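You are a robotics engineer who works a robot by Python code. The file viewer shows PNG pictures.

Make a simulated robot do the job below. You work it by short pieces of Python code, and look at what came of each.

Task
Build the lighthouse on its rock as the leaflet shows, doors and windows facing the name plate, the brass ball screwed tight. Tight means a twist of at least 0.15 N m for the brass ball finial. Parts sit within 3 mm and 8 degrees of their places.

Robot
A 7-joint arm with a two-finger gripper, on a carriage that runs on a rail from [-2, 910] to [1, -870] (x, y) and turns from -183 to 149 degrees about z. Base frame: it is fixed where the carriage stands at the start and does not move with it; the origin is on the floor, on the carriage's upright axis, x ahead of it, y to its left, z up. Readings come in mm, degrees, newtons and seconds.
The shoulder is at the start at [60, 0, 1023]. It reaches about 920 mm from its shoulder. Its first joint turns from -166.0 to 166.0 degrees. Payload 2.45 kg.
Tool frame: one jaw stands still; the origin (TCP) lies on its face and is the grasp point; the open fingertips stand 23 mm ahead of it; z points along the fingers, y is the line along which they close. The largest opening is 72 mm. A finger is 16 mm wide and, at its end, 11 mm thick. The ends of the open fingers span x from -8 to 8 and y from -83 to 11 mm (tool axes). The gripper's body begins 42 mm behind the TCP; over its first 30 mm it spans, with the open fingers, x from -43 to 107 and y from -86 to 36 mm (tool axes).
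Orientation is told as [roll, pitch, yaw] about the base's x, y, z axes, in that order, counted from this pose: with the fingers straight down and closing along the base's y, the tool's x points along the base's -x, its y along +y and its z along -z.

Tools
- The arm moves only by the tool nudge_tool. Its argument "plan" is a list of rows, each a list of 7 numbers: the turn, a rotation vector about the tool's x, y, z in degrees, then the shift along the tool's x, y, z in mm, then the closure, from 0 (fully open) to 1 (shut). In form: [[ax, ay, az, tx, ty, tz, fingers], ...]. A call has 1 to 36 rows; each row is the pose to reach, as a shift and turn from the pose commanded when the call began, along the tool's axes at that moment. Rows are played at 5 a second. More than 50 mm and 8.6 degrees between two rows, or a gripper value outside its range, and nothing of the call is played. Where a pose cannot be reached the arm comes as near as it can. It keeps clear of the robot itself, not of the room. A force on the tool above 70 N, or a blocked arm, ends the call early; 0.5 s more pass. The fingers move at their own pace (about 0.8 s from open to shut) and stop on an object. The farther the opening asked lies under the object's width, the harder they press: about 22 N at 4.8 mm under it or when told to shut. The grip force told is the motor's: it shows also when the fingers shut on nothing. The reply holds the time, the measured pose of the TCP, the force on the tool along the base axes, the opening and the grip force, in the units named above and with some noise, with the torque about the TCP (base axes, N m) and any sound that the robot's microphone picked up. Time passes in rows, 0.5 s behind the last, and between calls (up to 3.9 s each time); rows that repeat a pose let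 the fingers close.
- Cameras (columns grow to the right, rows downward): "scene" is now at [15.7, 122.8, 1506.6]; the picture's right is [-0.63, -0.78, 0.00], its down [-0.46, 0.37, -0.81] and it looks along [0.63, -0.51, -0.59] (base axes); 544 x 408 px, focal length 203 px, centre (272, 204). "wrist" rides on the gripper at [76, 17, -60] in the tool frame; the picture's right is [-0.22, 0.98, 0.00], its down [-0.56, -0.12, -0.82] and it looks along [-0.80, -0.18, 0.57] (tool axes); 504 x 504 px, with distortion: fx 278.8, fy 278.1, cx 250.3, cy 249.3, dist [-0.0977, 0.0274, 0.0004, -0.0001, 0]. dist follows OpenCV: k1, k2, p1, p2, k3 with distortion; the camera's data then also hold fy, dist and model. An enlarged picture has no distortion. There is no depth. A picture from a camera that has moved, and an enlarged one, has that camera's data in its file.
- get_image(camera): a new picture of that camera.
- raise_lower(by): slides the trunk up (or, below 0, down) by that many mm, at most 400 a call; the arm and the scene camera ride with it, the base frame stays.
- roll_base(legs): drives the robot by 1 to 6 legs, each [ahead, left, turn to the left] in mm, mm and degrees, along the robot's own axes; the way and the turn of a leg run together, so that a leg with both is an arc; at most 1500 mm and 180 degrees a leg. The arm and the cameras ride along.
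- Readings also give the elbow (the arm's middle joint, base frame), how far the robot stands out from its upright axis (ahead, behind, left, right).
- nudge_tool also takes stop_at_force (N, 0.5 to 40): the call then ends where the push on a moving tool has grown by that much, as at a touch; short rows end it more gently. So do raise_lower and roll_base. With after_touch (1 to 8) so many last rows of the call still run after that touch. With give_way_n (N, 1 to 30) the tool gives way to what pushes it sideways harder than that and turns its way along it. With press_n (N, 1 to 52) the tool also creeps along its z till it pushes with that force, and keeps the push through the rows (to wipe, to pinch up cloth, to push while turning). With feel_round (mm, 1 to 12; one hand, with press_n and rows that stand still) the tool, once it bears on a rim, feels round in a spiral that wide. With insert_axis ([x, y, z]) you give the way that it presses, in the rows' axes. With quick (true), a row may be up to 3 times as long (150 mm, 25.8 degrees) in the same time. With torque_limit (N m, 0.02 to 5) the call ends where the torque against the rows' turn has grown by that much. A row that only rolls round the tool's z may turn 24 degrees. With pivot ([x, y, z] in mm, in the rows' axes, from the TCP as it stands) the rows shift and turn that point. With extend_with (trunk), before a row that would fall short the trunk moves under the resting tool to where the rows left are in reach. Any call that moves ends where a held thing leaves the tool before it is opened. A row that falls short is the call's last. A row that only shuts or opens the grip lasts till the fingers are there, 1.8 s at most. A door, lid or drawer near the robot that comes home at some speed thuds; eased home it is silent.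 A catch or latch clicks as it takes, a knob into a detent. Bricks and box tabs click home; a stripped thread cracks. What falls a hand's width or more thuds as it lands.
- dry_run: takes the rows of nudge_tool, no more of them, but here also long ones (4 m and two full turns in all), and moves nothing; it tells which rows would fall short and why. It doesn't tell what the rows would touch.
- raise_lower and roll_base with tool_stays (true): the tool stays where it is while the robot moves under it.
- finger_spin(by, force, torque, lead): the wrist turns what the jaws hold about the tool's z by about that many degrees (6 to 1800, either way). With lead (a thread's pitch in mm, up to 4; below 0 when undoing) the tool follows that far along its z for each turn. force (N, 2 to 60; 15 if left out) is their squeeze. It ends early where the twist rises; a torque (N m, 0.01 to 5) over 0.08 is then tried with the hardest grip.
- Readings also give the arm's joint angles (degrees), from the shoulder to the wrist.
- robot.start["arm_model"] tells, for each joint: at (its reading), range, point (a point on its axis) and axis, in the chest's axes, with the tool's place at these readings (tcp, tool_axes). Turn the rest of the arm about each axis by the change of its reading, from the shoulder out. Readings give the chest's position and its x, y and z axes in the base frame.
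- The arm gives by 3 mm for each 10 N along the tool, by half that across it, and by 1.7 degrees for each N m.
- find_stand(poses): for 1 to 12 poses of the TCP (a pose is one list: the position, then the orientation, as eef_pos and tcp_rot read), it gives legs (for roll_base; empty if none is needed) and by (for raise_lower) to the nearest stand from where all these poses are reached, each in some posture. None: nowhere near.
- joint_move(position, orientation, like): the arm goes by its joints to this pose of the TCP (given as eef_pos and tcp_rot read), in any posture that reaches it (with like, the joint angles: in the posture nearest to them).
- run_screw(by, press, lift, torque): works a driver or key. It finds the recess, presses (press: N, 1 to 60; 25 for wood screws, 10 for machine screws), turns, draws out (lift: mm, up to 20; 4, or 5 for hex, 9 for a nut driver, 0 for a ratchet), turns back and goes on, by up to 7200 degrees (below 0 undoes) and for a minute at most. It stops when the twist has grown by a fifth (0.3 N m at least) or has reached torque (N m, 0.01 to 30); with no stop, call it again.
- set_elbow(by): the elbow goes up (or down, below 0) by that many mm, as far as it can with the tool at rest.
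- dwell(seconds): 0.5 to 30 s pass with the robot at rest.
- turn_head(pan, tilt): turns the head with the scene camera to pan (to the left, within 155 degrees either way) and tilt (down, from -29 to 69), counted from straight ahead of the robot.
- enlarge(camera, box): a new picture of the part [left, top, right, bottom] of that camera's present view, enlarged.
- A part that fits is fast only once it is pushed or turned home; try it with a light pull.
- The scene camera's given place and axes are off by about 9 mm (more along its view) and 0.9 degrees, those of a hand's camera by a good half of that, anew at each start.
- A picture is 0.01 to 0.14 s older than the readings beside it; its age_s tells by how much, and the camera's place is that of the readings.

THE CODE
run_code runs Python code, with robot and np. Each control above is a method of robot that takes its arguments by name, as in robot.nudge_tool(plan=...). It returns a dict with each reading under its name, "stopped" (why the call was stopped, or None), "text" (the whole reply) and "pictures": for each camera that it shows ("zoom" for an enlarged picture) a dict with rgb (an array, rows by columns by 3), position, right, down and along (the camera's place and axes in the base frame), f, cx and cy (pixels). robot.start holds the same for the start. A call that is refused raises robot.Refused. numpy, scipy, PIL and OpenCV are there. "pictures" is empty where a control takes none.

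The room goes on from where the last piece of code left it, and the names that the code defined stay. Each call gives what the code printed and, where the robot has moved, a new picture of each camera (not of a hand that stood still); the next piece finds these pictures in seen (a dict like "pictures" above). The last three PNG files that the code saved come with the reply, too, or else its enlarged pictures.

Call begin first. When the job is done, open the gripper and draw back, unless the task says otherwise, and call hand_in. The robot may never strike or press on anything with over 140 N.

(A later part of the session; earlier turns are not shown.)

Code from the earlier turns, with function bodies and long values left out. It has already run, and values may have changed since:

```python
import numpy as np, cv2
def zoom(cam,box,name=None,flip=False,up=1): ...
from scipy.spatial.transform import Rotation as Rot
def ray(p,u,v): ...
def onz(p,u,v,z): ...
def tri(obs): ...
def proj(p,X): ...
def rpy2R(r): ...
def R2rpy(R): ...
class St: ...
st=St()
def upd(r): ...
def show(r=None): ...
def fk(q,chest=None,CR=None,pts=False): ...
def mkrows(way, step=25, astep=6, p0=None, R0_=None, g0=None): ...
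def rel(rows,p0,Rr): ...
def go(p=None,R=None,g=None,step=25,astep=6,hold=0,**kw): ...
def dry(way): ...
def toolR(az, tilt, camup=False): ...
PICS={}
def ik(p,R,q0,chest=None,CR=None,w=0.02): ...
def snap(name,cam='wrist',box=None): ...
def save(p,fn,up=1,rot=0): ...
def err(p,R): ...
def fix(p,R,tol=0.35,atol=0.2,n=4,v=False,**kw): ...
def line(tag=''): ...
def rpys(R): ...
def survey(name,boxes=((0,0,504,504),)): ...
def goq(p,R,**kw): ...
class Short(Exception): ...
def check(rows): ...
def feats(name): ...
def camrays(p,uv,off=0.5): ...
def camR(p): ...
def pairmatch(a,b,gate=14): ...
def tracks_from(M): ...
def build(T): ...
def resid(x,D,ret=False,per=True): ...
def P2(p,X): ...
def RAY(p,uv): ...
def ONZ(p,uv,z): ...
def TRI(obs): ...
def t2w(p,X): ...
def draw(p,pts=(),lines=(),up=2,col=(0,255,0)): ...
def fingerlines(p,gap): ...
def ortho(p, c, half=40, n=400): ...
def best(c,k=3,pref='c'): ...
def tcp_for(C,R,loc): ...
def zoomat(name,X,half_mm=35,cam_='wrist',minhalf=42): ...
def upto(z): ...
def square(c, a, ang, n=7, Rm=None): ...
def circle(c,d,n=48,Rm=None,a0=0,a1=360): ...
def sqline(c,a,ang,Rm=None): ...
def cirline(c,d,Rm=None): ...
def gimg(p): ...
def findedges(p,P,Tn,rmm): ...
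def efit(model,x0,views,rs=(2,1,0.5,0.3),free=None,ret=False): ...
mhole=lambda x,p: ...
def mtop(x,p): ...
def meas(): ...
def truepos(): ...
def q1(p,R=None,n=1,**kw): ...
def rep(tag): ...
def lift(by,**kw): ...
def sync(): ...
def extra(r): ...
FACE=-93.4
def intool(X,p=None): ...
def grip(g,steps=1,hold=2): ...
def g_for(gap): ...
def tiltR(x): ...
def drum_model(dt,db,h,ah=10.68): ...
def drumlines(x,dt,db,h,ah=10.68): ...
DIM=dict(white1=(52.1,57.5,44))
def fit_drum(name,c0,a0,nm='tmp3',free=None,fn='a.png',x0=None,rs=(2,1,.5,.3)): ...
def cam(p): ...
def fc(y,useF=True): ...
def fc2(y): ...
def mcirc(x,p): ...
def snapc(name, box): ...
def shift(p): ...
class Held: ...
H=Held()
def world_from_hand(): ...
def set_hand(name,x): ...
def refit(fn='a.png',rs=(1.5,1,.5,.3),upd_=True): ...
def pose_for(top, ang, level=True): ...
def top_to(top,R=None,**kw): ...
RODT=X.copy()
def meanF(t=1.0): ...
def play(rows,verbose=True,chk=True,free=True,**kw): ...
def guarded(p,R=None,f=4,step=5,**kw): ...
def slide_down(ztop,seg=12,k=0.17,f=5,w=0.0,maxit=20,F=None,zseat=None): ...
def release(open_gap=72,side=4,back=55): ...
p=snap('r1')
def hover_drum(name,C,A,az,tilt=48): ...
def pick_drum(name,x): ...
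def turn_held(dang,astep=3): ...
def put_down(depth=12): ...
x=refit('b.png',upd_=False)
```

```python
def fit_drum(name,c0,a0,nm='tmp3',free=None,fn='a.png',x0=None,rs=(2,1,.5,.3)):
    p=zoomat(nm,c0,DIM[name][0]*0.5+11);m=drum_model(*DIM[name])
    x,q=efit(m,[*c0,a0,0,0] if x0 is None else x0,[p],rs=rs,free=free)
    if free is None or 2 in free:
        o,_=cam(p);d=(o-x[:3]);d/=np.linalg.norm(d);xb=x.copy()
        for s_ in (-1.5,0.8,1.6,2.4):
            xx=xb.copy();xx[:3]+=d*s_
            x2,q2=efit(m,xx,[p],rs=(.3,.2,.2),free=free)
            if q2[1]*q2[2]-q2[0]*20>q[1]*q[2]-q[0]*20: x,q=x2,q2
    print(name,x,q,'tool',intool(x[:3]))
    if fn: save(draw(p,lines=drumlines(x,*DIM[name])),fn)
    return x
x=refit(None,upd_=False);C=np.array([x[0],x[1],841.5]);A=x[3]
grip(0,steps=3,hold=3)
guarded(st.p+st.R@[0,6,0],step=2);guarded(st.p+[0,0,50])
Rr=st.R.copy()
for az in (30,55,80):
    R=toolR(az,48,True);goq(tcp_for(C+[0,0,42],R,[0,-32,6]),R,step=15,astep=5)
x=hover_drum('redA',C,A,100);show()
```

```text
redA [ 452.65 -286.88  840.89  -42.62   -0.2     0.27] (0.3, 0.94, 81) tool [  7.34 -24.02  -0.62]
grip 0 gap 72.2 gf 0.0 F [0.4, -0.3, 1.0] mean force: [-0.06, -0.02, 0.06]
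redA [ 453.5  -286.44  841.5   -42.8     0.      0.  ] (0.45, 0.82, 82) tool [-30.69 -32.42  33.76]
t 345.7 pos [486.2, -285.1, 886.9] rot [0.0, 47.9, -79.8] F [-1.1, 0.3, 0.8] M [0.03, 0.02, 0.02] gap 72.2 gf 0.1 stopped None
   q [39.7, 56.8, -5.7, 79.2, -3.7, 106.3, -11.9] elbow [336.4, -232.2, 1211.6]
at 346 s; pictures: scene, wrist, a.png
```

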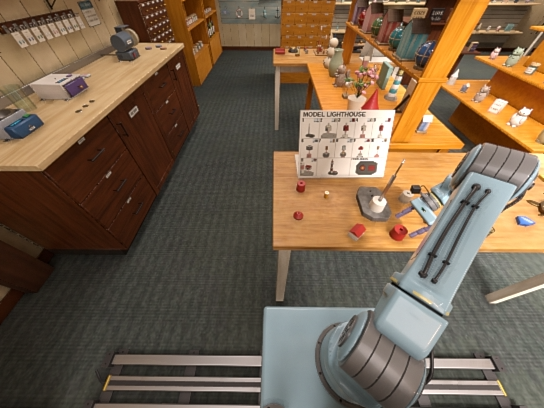

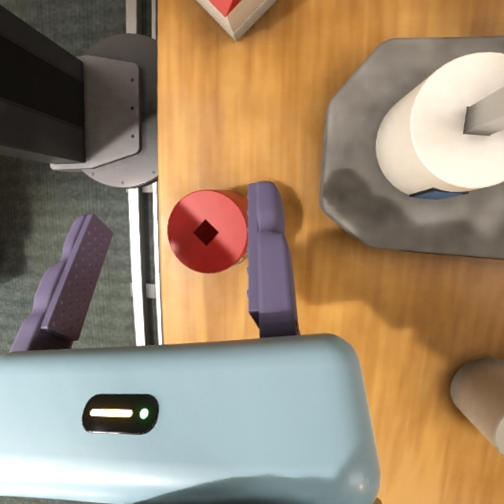

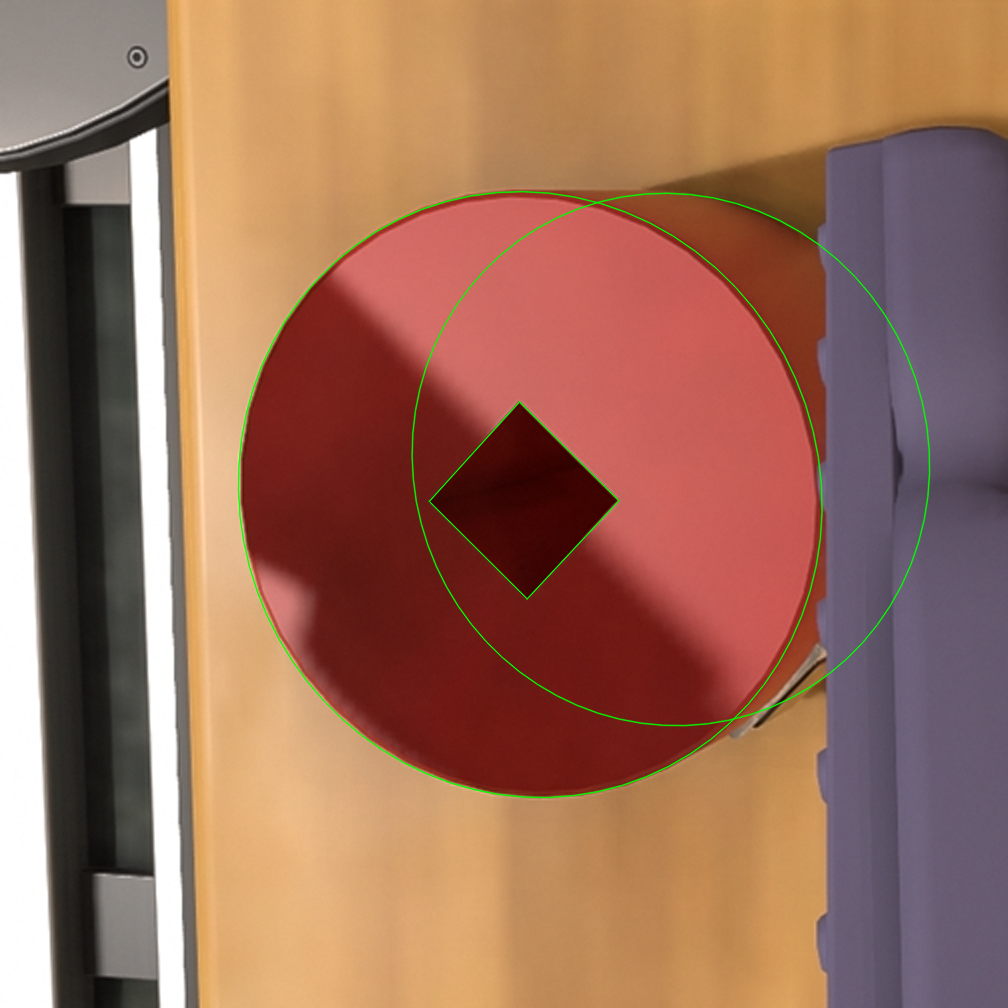

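```python
x=pick_drum('redA',x)
assert st.last['finger_gap']>45
q1(st.p+[0,0,10])
turn_held(FACE-x[3]);x=refit(None,upd_=False)
def mtip(x,p): return circle(x[:3],3.95,n=24)
def see_tip(fn='b.png'):
    p=zoomat('tip',RODT,10);best_=None
    for dx in(-2,-1,0,1,2):
      for dy in(-2,-1,0,1,2):
        try: xx,q=efit(mtip,RODT+[dx,dy,0],[p],rs=(.6,.3,.2),free=[0,1])
        except Exception: continue
        if best_ is None or q[1]*q[2]-q[0]*3>best_[1][1]*best_[1][2]-best_[1][0]*3: best_=(xx,q)
    xx,q=best_;print('tip',xx,q,'in cmd frame',xx-(st.mp-st.p))
    if fn: save(draw(p,lines=[cirline(xx,3.95)]),fn)
    return xx-(st.mp-st.p)
def fwd():
    f=st.R[:,2].copy();f[2]=0;return f/np.linalg.norm(f)
def to_rod(h=44,back=55):
    top=st.p+st.R@H.c;Rp=st.R.copy();zt=RODT[2]+h+20
    goq(top_to([top[0],top[1],zt]),Rp,step=12)
    goq(top_to([*(RODT-fwd()*back)[:2],zt]),Rp,step=12)
    goq(top_to([*(RODT-fwd()*back)[:2],RODT[2]+15]),Rp,step=12);show()
to_rod()
x=refit('a.png',upd_=False);t=see_tip()
```

```text
redA [ 450.9  -286.23  839.38  -42.68    0.      0.  ] (0.38, 0.85, 88) tool [  5.59 -33.41  -1.09]
adjust [-2.57 -7.41  0.28]
grip 0.25 gap 54.0 gf 0.0 F [-0.1, -0.6, -0.1] mean force: [-0.11, 0.09, 0.26]
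grip 0.41666666666666663 gap 48.7 gf 21.4 F [0.6, 0.2, 0.7] mean force: [-0.16, -0.03, -0.08]
redA [ 451.63 -286.6   847.2   -42.23    0.      0.  ] (0.19, 0.85, 81) tool [  9.76 -24.34  -1.13]
gap 48.7 F [-0.19  0.04 -0.4 ]
redA [ 451.22 -287.29  856.26  -93.28   -0.21   -0.16] (0.26, 0.93, 81) tool [  9.78 -24.38  -1.12]
t 368.5 pos [551.9, -295.3, 1075.6] rot [0.2, 48.1, -130.6] F [0.1, -0.5, -0.1] M [-0.01, -0.03, -0.01] gap 48.7 gf 20.8 stopped None
   q [34.0, 36.7, -17.0, 84.9, 31.0, 94.4, 31.0] elbow [278.9, -159.6, 1328.2]
redA [ 537.13 -275.05 1083.57  -93.29   -0.14   -0.16] (0.27, 0.95, 81) tool [  9.78 -24.39  -1.12]
tip [ 572.12 -235.71 1068.92] (0.27, 0.88, 24) in cmd frame [ 571.83 -237.51 1069.22]
at 368 s; pictures: scene, wrist, a.png, b.png
```

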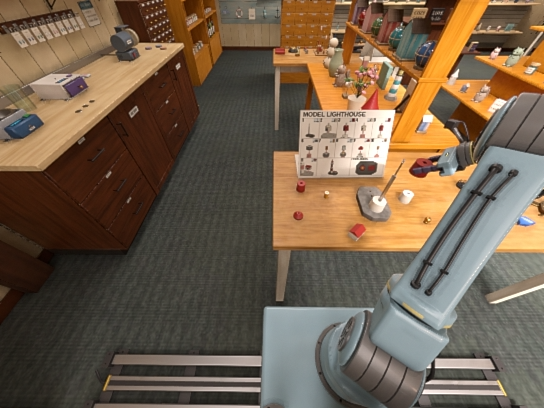

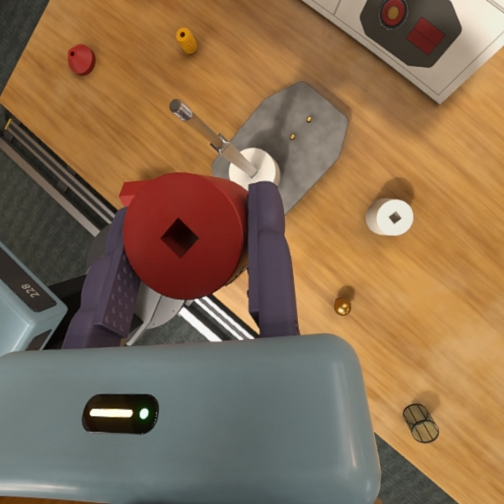

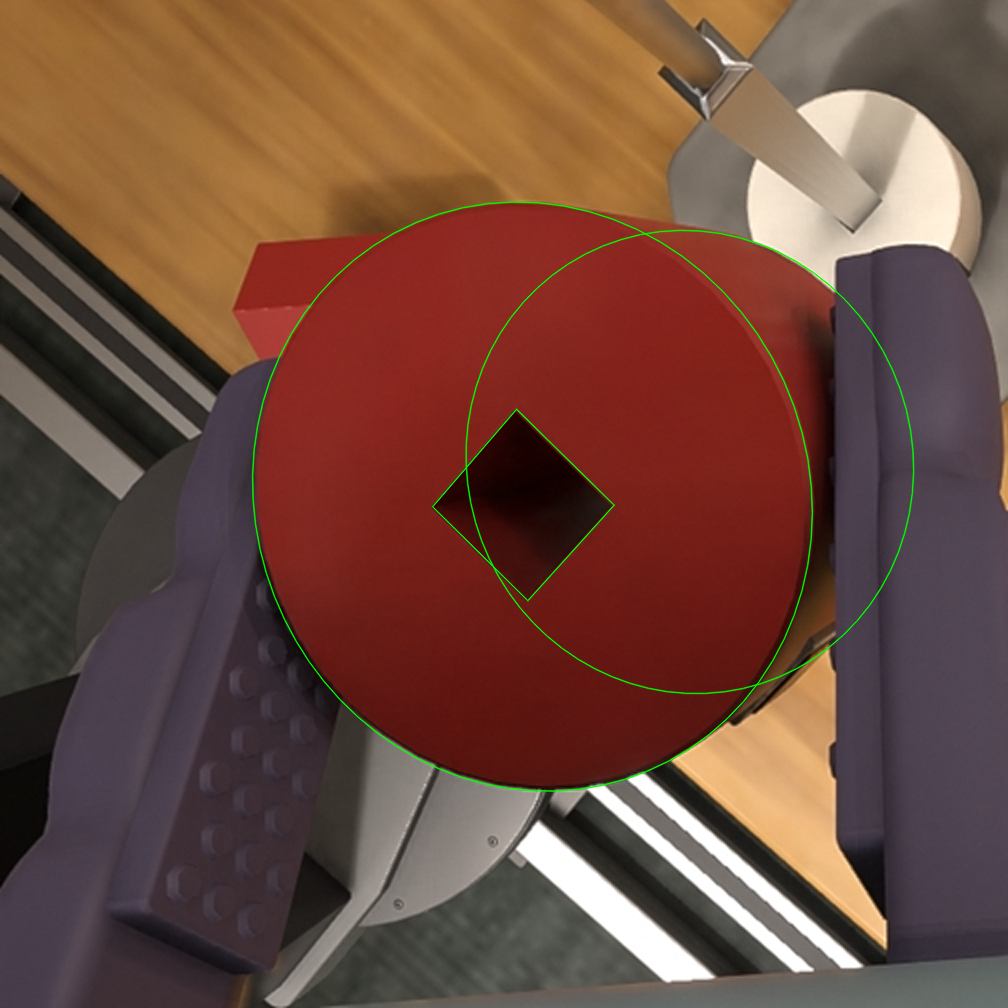

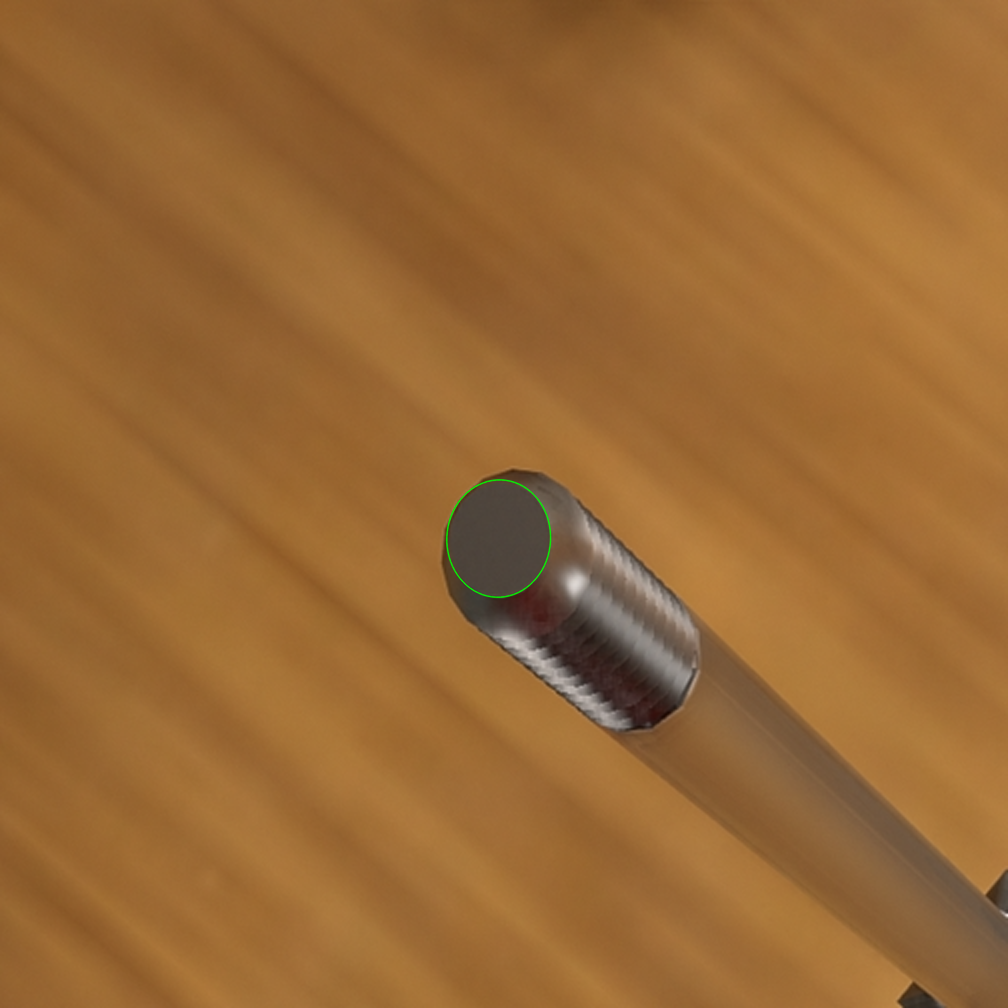

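```python
PEG=np.array([[636.0,-239.2,829.5],[663.9,-241.0,829.5]])
def see_pegs(fn=None):
    p=zoomat('pegs',PEG.mean(0),28)
    hsv=cv2.cvtColor(p['rgb'],cv2.COLOR_RGB2HSV);m=((hsv[...,1]>120)&(hsv[...,0]>10)&(hsv[...,0]<35)).astype(np.uint8)
    m=cv2.morphologyEx(m,cv2.MORPH_CLOSE,np.ones((5,5),np.uint8))
    n,lab,stt,cen=cv2.connectedComponentsWithStats(m);out=[]
    for P in PEG:
        uv=P2(p,P-[0,0,3])[0];d=np.linalg.norm(cen-uv,axis=1)+1e4*((stt[:,4]<30)|(stt[:,4]>6000));j=np.argmin(d)
        out.append(ONZ(p,cen[j]+.5,P[2]-3))
    out=np.array(out);d=out[1]-out[0];a=np.degrees(np.arctan2(d[1],d[0]));print('pegs',out.ravel(),np.linalg.norm(d),a)
    if fn: save(draw(p,pts=out),fn)
    return out,a
see_pegs()
RODT[:2]=[572.5,-235.9]
def thread_on(h=44):
    Rp=st.R.copy()
    goq(top_to([*(st.p+st.R@H.c)[:2],RODT[2]+h+15]),Rp,step=12)
    goq(top_to([*RODT[:2],RODT[2]+h+15]),Rp,step=12)
    goq(top_to([*RODT[:2],RODT[2]+h+6]),Rp,step=12)
    r=guarded(top_to([*RODT[:2],RODT[2]-6]),Rp,f=3,step=3)
    x=refit('a.png',upd_=False);t=see_tip();print('tip-hole',t+(st.mp-st.p)-x[:3])
    return r
r=thread_on()
```

```text
pegs [ 635.76 -238.66  826.5   663.77 -240.29  826.5 ] 28.062620303123502 -3.331214204566338
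redA [ 573.62 -236.66 1062.72  -93.34   -0.39   -0.18] (0.29, 0.98, 81) tool [  9.8  -24.38  -1.13]
tip [ 573.67 -236.12 1068.92] (0.29, 1.0, 24) in cmd frame [ 572.64 -235.4  1069.04]
tip-hole [0.05 0.55 6.2 ]
at 376 s; pictures: scene, wrist, a.png, b.png
```

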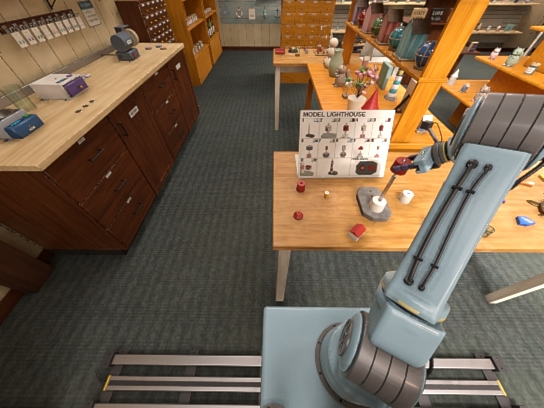

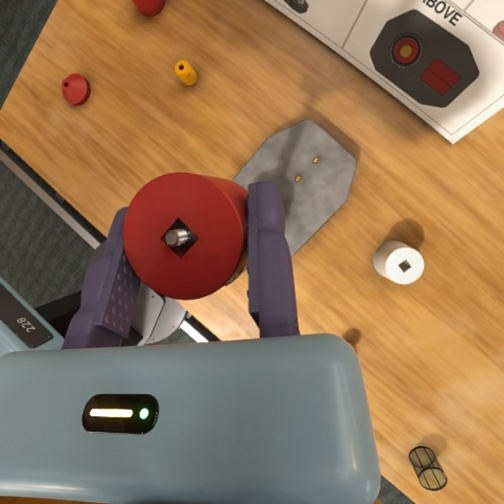

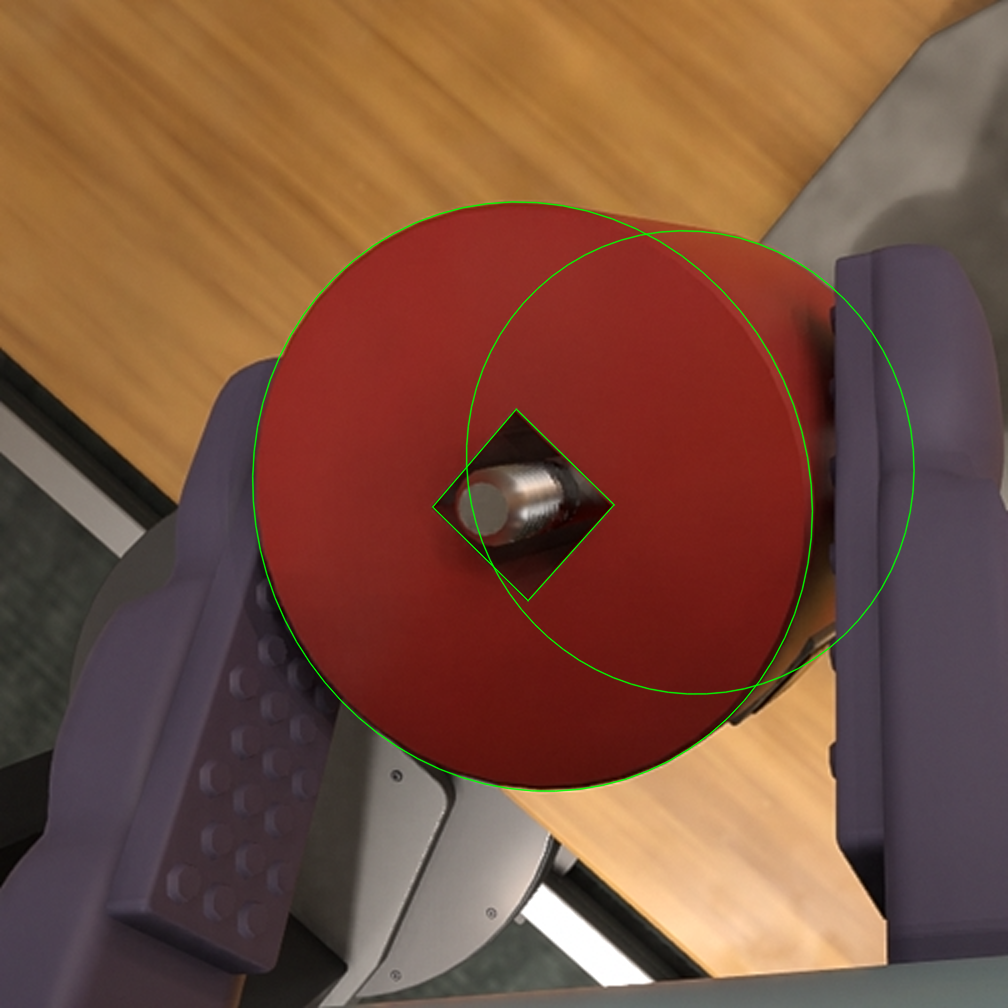

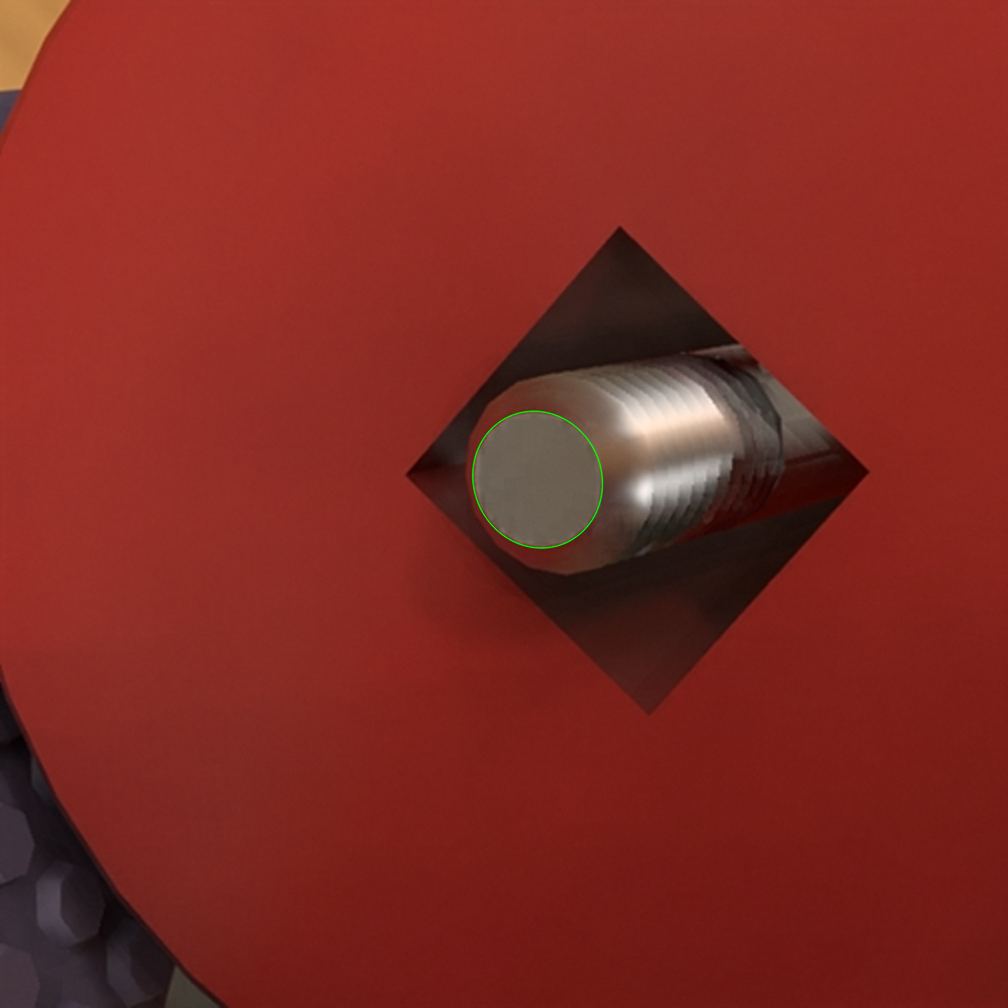

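```python
F=slide_down(920,w=0.6,seg=14,f=5,zseat=910.5)
if (st.p+st.R@H.c)[2]<921: F=slide_down(903,w=0.6,seg=6,f=4,F=F,zseat=910.5)
x=refit('a.png',upd_=False);show()
```

```text
top cmd [ 572.64 -236.   1048.91] read [ 571.99 -237.76 1048.55] F [ 0.09 -0.14 -0.11] gap 48.7 
top cmd [ 572.64 -236.   1034.91] read [ 573.01 -235.94 1035.33] F [ 0.04 -0.62 -0.59] gap 48.7 
top cmd [ 572.64 -236.   1020.91] read [ 574.41 -235.54 1021.33] F [ 0.05 -0.8  -0.73] gap 48.7 
top cmd [ 572.65 -236.13 1006.91] read [ 572.79 -236.56 1007.95] F [-0.09  0.14 -0.38] gap 48.7 
top cmd [ 572.65 -236.13  992.91] read [ 573.09 -236.16  992.65] F [-0.06  0.   -0.13] gap 48.7 
top cmd [ 572.65 -236.13  978.91] read [ 573.27 -236.69  978.98] F [-0.36 -0.02 -0.37] gap 48.7 
top cmd [ 572.65 -236.13  964.91] read [ 573.12 -236.66  965.21] F [ 4.03 -0.15  0.41] gap 48.7 
top cmd [ 573.33 -236.16  950.91] read [ 572.83 -235.95  952.49] F [ 3.26 -0.19  1.32] gap 48.7 
top cmd [ 573.89 -236.19  936.91] read [ 573.12 -237.06  937.41] F [-2.33  0.53  0.81] gap 48.7 
top cmd [ 573.49 -236.1   922.91] read [ 571.56 -236.59  923.15] F [ 0.04  0.09 -0.23] gap 48.7 
top cmd [ 573.49 -236.1   920.  ] read [ 573.56 -235.49  921.25] F [ 0.43  0.26 -0.87] gap 48.7 
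reached
top cmd [ 573.49 -236.1   914.  ] read [ 573.26 -236.99  914.45] F [-0.18  0.2  -0.63] gap 48.7 
top cmd [ 573.49 -236.1   908.  ] read [ 573.9  -235.99  908.54] F [ 0.14 -0.54  2.82] gap 48.7 
top cmd [ 573.49 -236.1   908.  ] read [ 573.9  -236.07  908.59] F [ 0.44 -0.41  0.61] gap 48.7 STOP
bears
redA [ 573.95 -235.97  908.52  -90.51    0.08    0.1 ] (0.24, 0.87, 67) tool [  9.78 -24.37  -1.  ]
t 402.5 pos [588.6, -256.3, 900.6] rot [0.1, 48.1, -130.8] F [-0.7, 0.0, 0.9] M [0.02, 0.0, 0.04] gap 48.7 gf 21.3 stopped None
   q [29.8, 51.1, -14.7, 91.7, 49.2, 77.3, 21.2] elbow [351.1, -177.8, 1247.9]
at 402 s; pictures: scene, wrist, a.png
```

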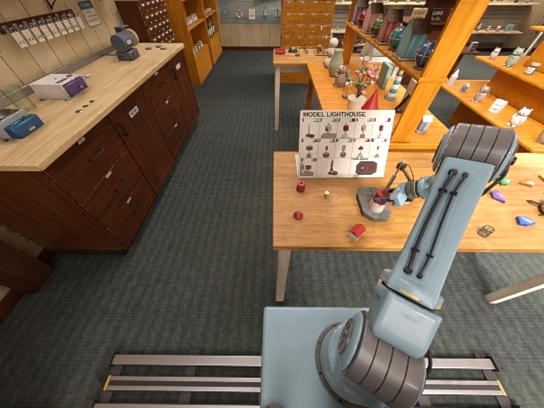

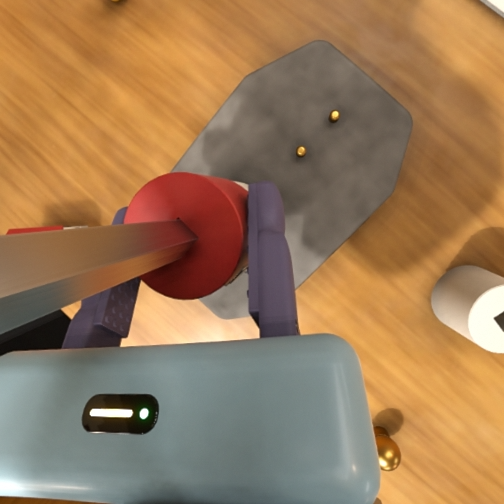

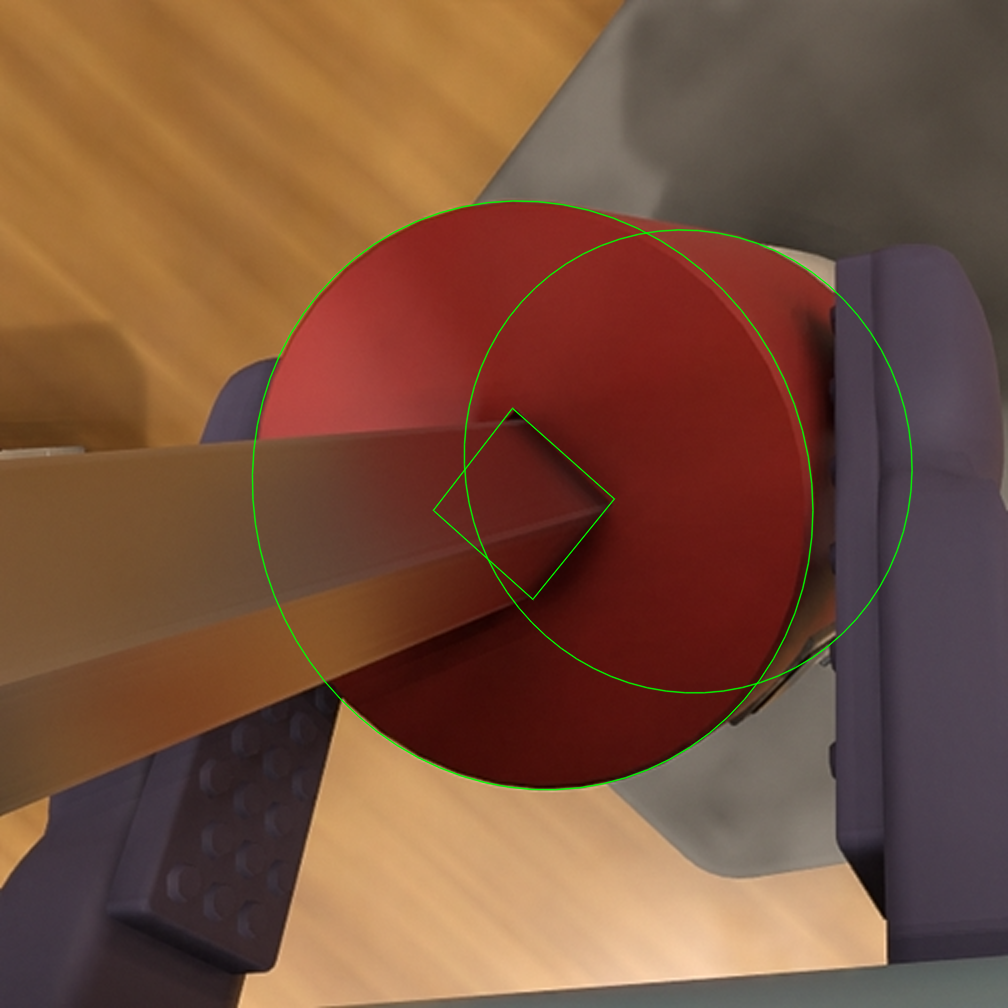

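```python
release(open_gap=66);show()
p=snap('r2');save(p,'a.png',2)
goq(st.p+np.array([-10,-60,60]),st.R)
def roll(dy,**kw):
    c0=np.array(st.last['chest position']);r=upd(robot.roll_base(legs=[[0,float(dy),0]],**kw));sync()
    print(r['stopped'],extra(r),r['robot x, y, heading'],r['chest position'],r['chest axes']);show()
roll(-450)
upd(robot.turn_head(pan=10,tilt=48))
```

```text
grip 0.08333333333333337 gap 66.3 gf 0.1 F [-0.4, 0.2, 0.2] mean force: [0.22, -0.34, 0.06]
t 407.7 pos [565.2, -290.1, 935.9] rot [0.0, 48.1, -130.8] F [1.3, -0.2, -0.6] M [0.0, 0.01, 0.02] gap 66.3 gf 0.0 stopped None
   q [33.4, 48.3, -15.5, 90.2, 43.0, 82.6, 21.6] elbow [328.6, -188.4, 1267.6]
None  [-0.2, -463.7, 0.4] [0.2, -464.1, 1023.0] [[1.0, 0.0062, -0.0003], [-0.0062, 1.0, 0.0], [0.0003, 0.0, 1.0]]
t 411.8 pos [557.8, -809.1, 997.9] rot [0.1, 48.2, -130.4] F [0.8, -0.4, 0.1] M [-0.01, -0.03, -0.03] gap 66.3 gf 0.0 stopped None
   q [38.8, 47.4, -16.2, 78.9, 32.5, 94.3, 25.2] elbow [306.9, -669.5, 1269.9]
at 413 s; pictures: scene, wrist, a.png
```

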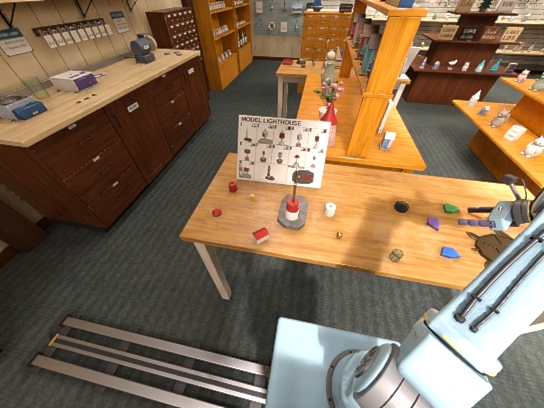

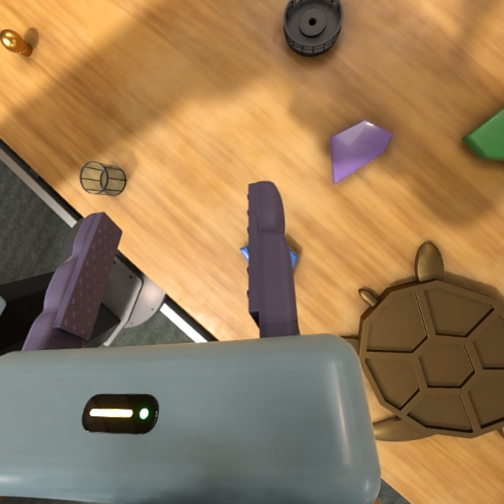

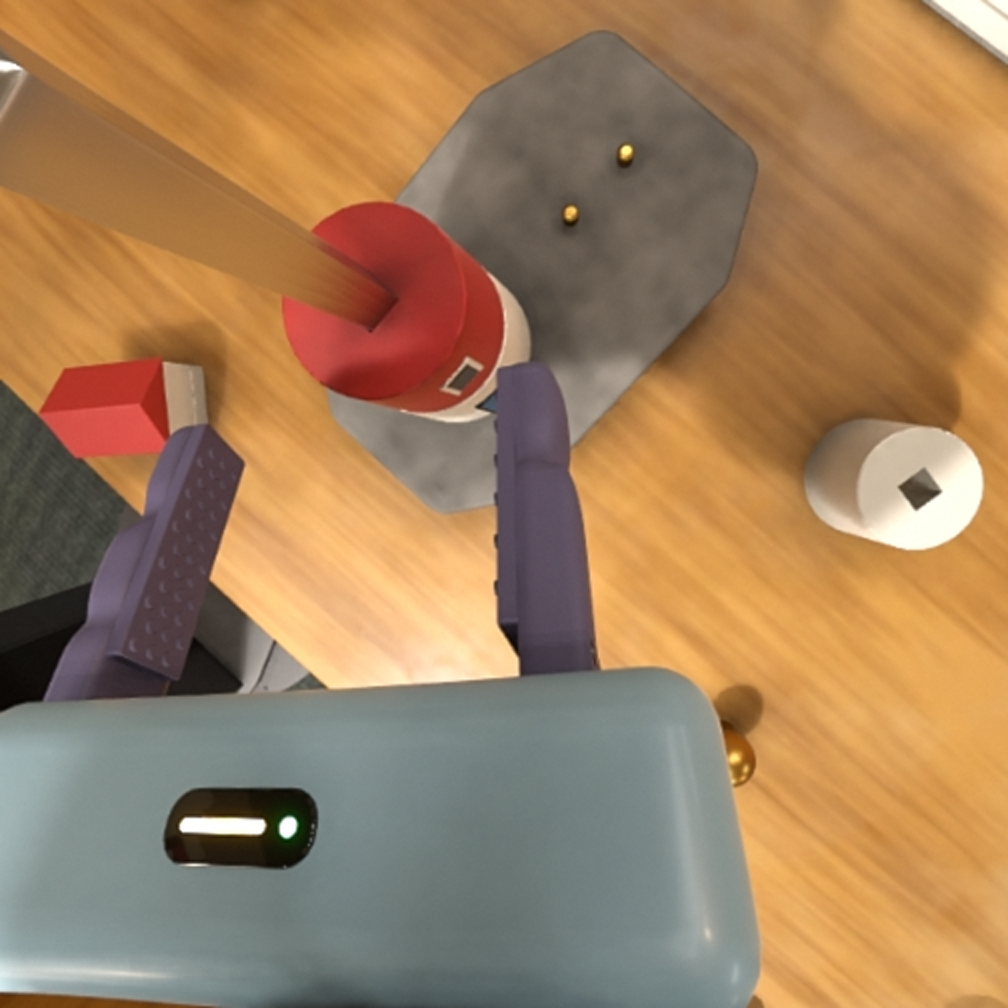

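```python
GAL=np.array([723.2,-701.9,810.]);GLS=np.array([464.4,-621.3,815.])
zoomat('g0_0',GAL,36);zoomat('l0_0',GLS,30)
R=toolR(60,48,True)
goq(tcp_for(GAL+[0,0,70],R,[0,-40,6]),R,step=20);show();zoomat('g1_0',GAL,36)
goq(tcp_for(GAL+[-45,-60,60],R,[0,-40,6]),R,step=20);show();zoomat('g2_0',GAL,36)
save(np.hstack([PICS['g0_0']['rgb'],PICS['l0_0']['rgb']]),'a.png',2)
save(np.hstack([PICS['g1_0']['rgb'],PICS['g2_0']['rgb']]),'b.png',2)
s_=zoomat('sz',[573,-236,900],100,'scene',minhalf=45);save(s_,'c.png',2)
```

```text
t 416.1 pos [754.4, -726.1, 883.2] rot [-0.2, 47.8, -120.5] F [-0.6, 0.6, 0.0] M [0.02, 0.0, 0.02] gap 66.3 gf 0.0 stopped None
   q [29.0, 81.6, -14.5, 22.7, 31.5, 101.0, 46.1] elbow [412.6, -664.2, 1045.5]
t 417.5 pos [712.3, -786.9, 874.5] rot [-0.1, 47.8, -120.0] F [0.6, -0.4, 0.4] M [-0.03, -0.02, -0.01] gap 66.3 gf 0.1 stopped None
   q [35.0, 83.1, -14.8, 21.0, 27.7, 107.3, 39.2] elbow [390.1, -704.1, 1034.3]
at 417 s; pictures: scene, wrist, c.png
```

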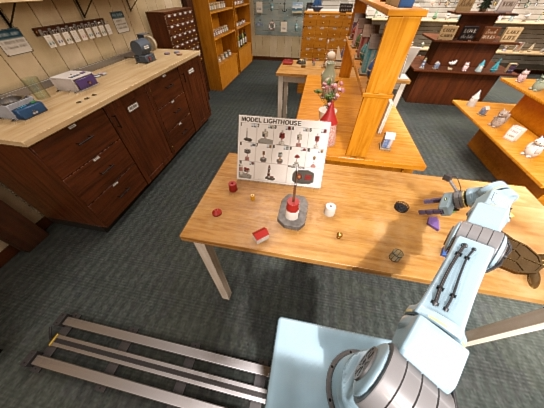

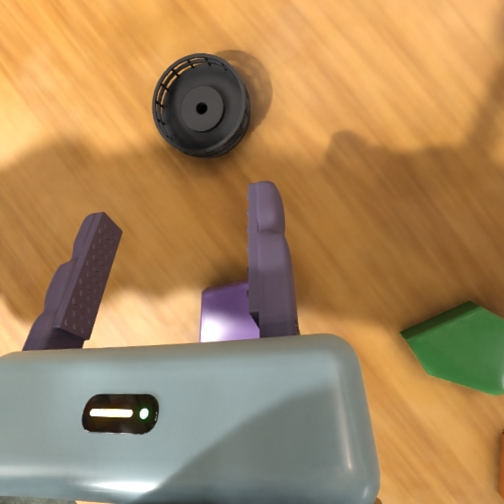

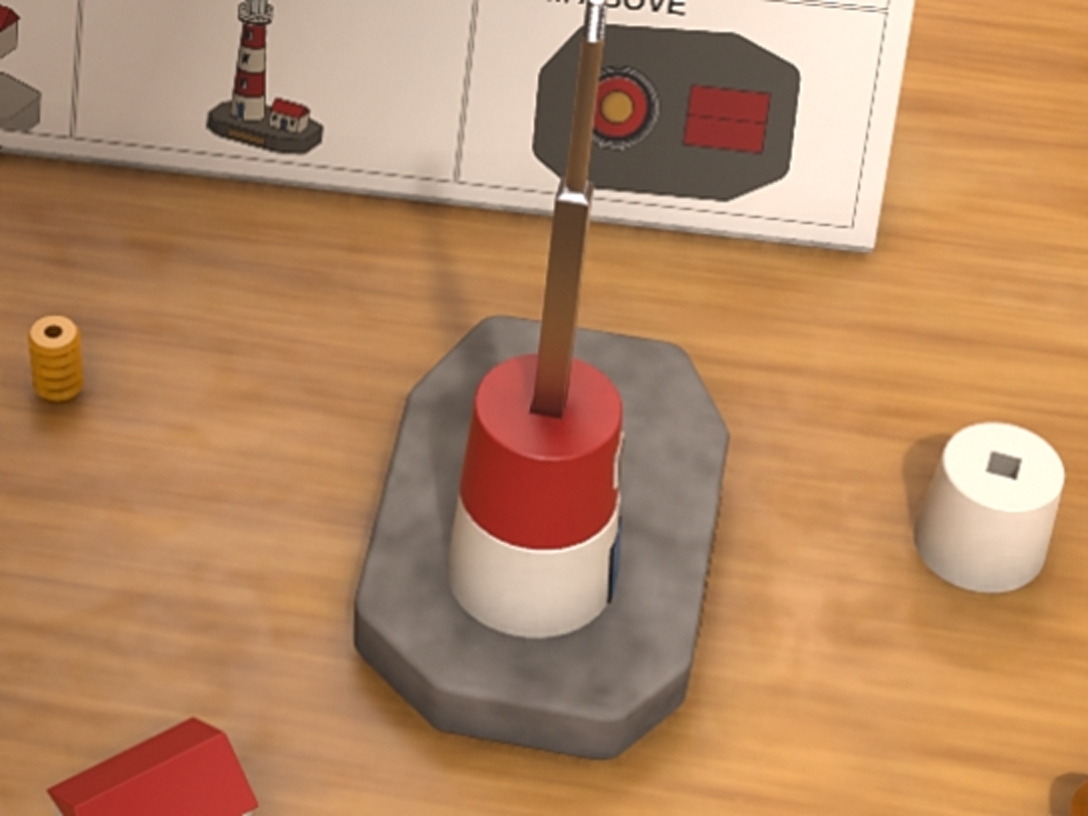

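View /workdir/runs/start0/a.png

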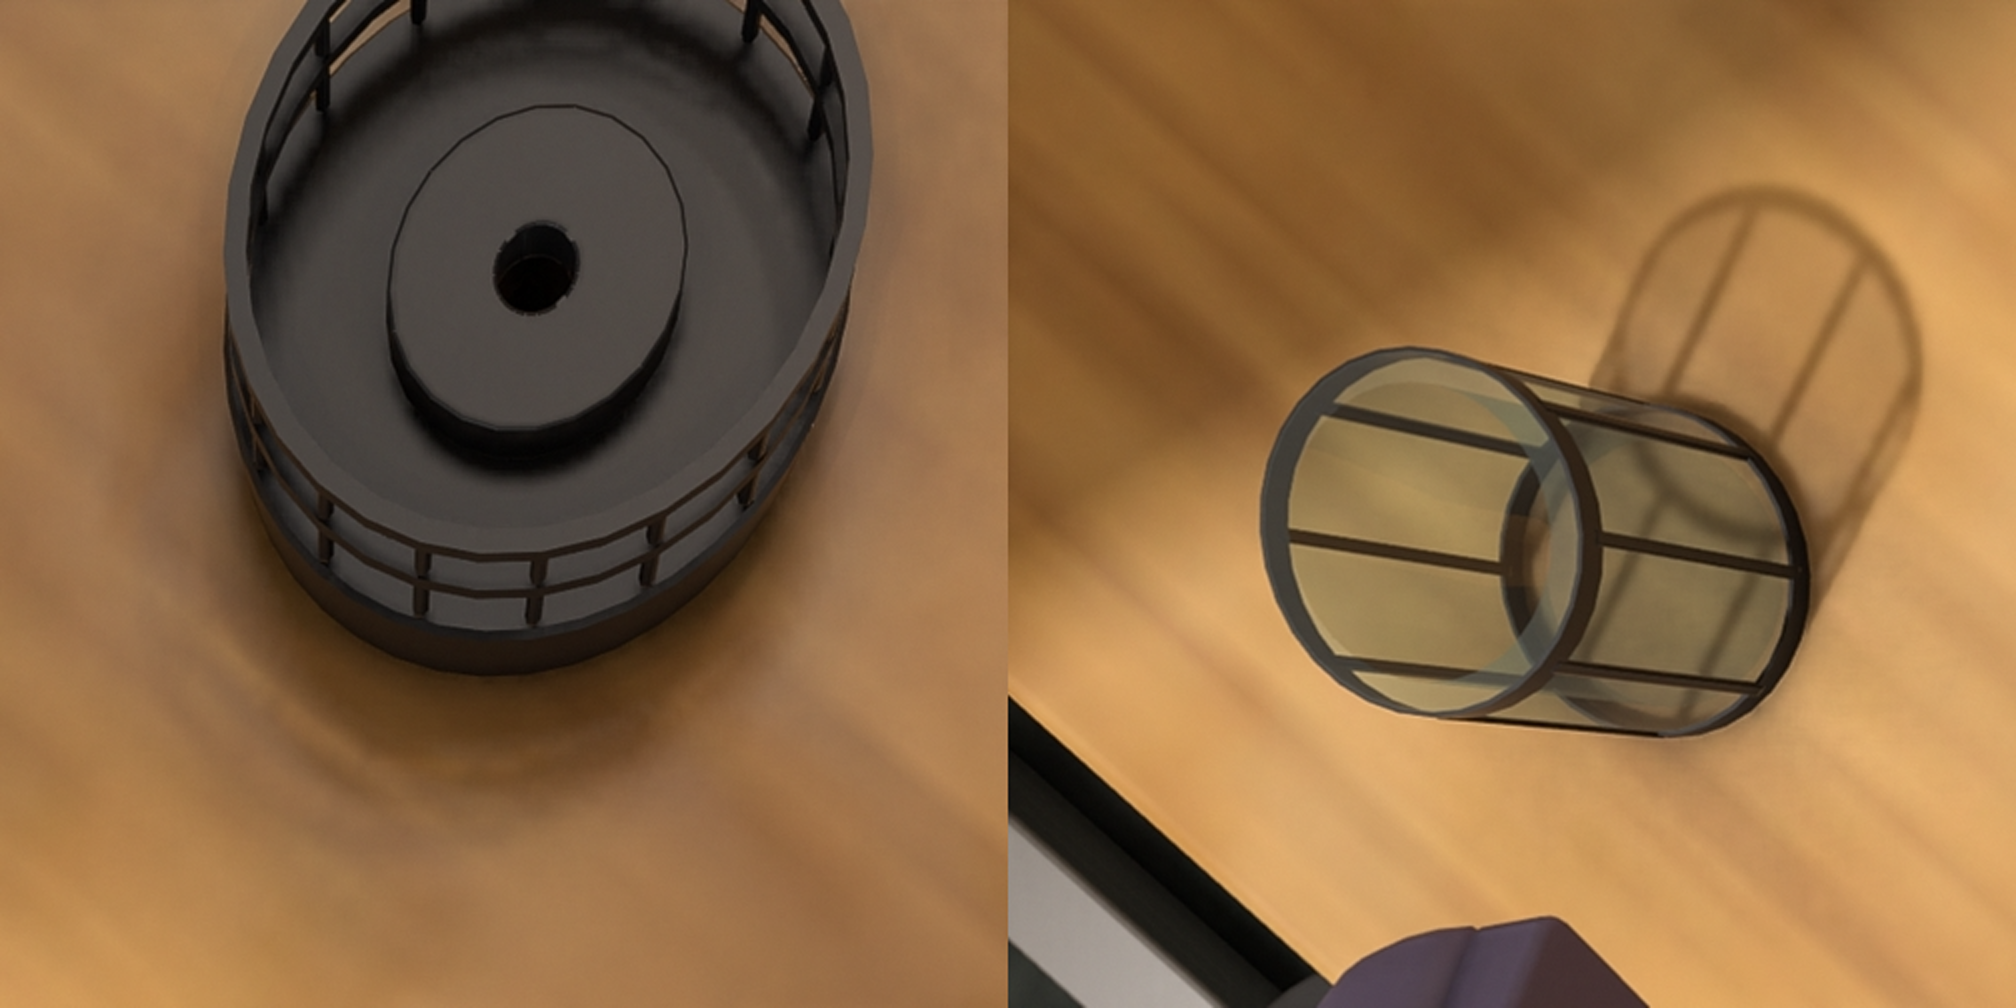

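View /workdir/runs/start0/b.png

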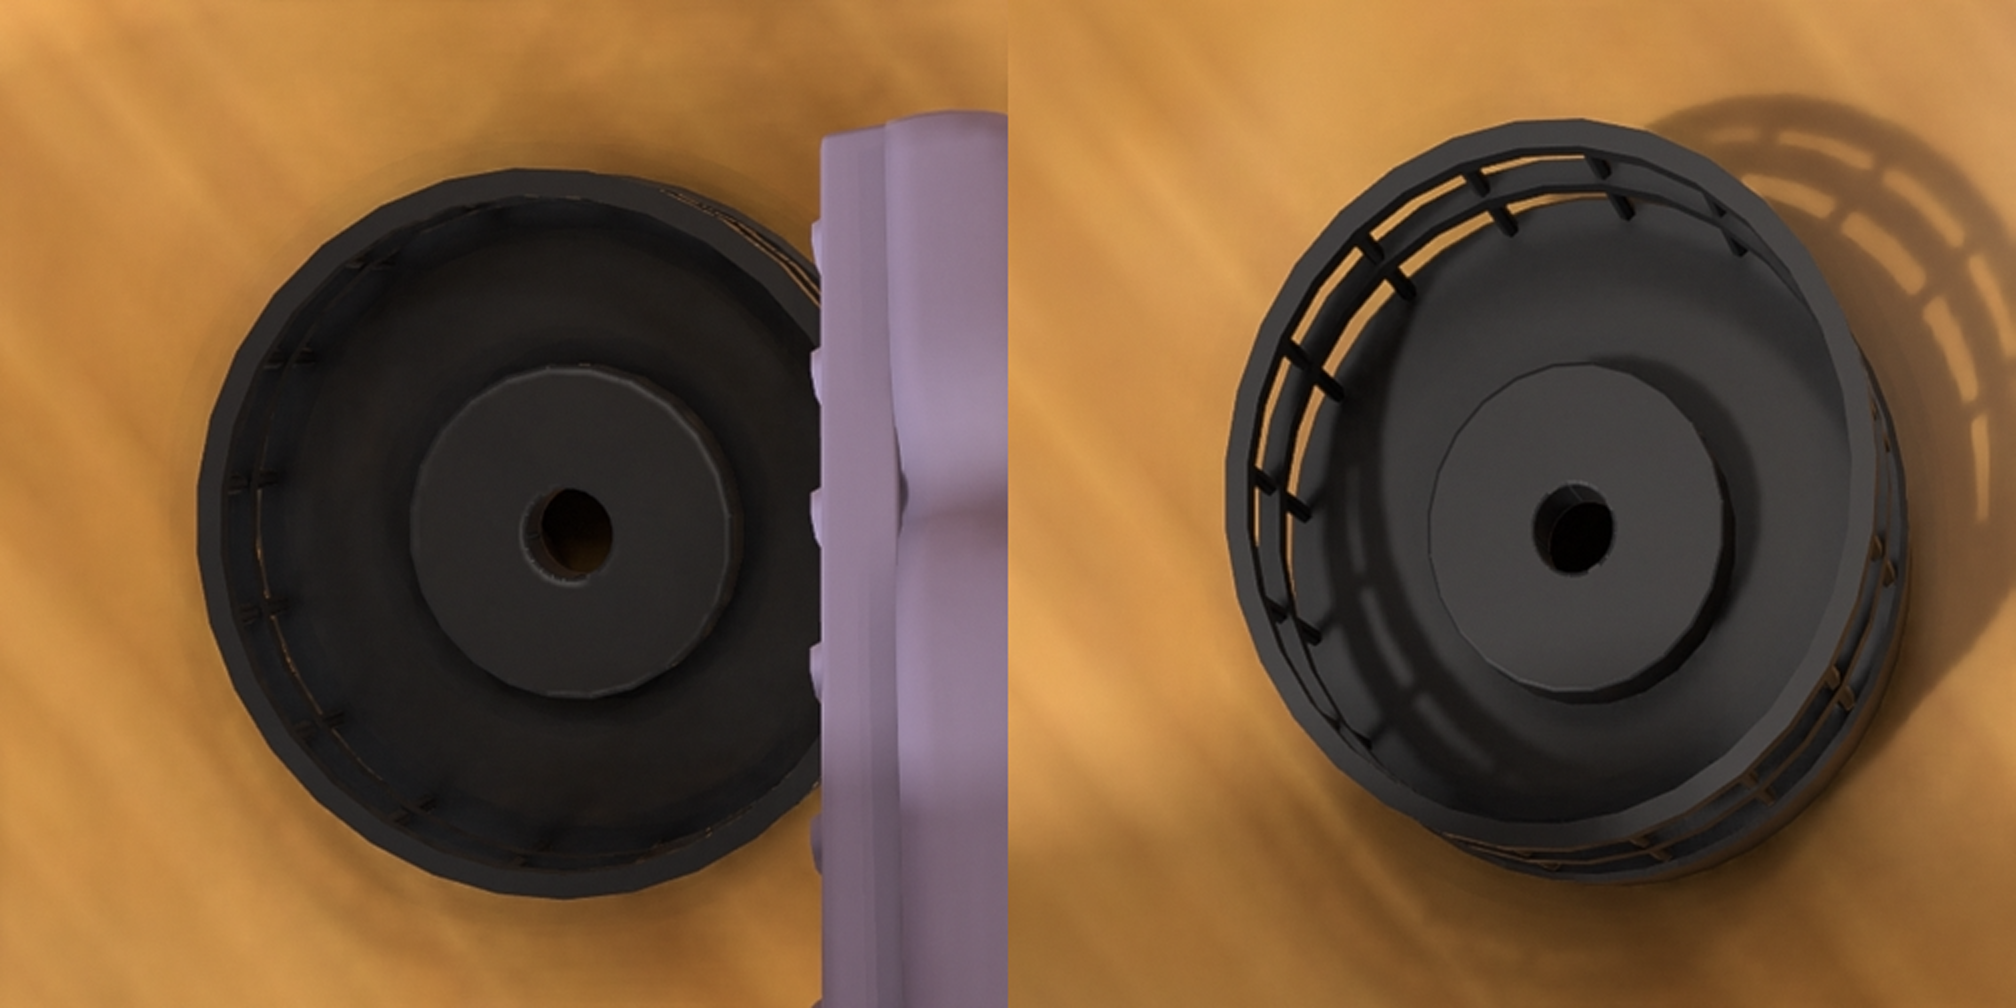

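```python
C=np.array([639.1,-393.0,841.5])
R=toolR(80,48,True);goq([660,-600,920],R,step=20)
R=toolR(120,48,True);goq(tcp_for(C+[15,-30,60],R,[0,-30,6]),R,step=20);show()
x=hover_drum('white2',C,-9.8,120);show()
```

```text
t 422.4 pos [683.2, -410.1, 905.5] rot [-0.1, 48.0, -59.9] F [-0.7, -0.2, -0.3] M [0.0, -0.01, 0.03] gap 66.3 gf 0.1 stopped None
   q [5.7, 67.2, 0.2, 50.9, -0.7, 114.7, 8.3] elbow [448.6, -498.8, 1147.8]
white2 [ 639.34 -393.93  841.5    -9.35    0.      0.  ] (0.82, 0.61, 82) tool [-29.76 -30.62  30.67]
t 423.4 pos [667.3, -381.0, 884.1] rot [-0.1, 48.0, -59.9] F [0.0, 0.6, -0.5] M [0.01, 0.03, 0.01] gap 66.3 gf 0.0 stopped None
   q [3.2, 65.6, 0.0, 58.9, 5.2, 105.9, 10.4] elbow [443.3, -482.1, 1157.7]
at 423 s; pictures: scene, wrist, a.png
```

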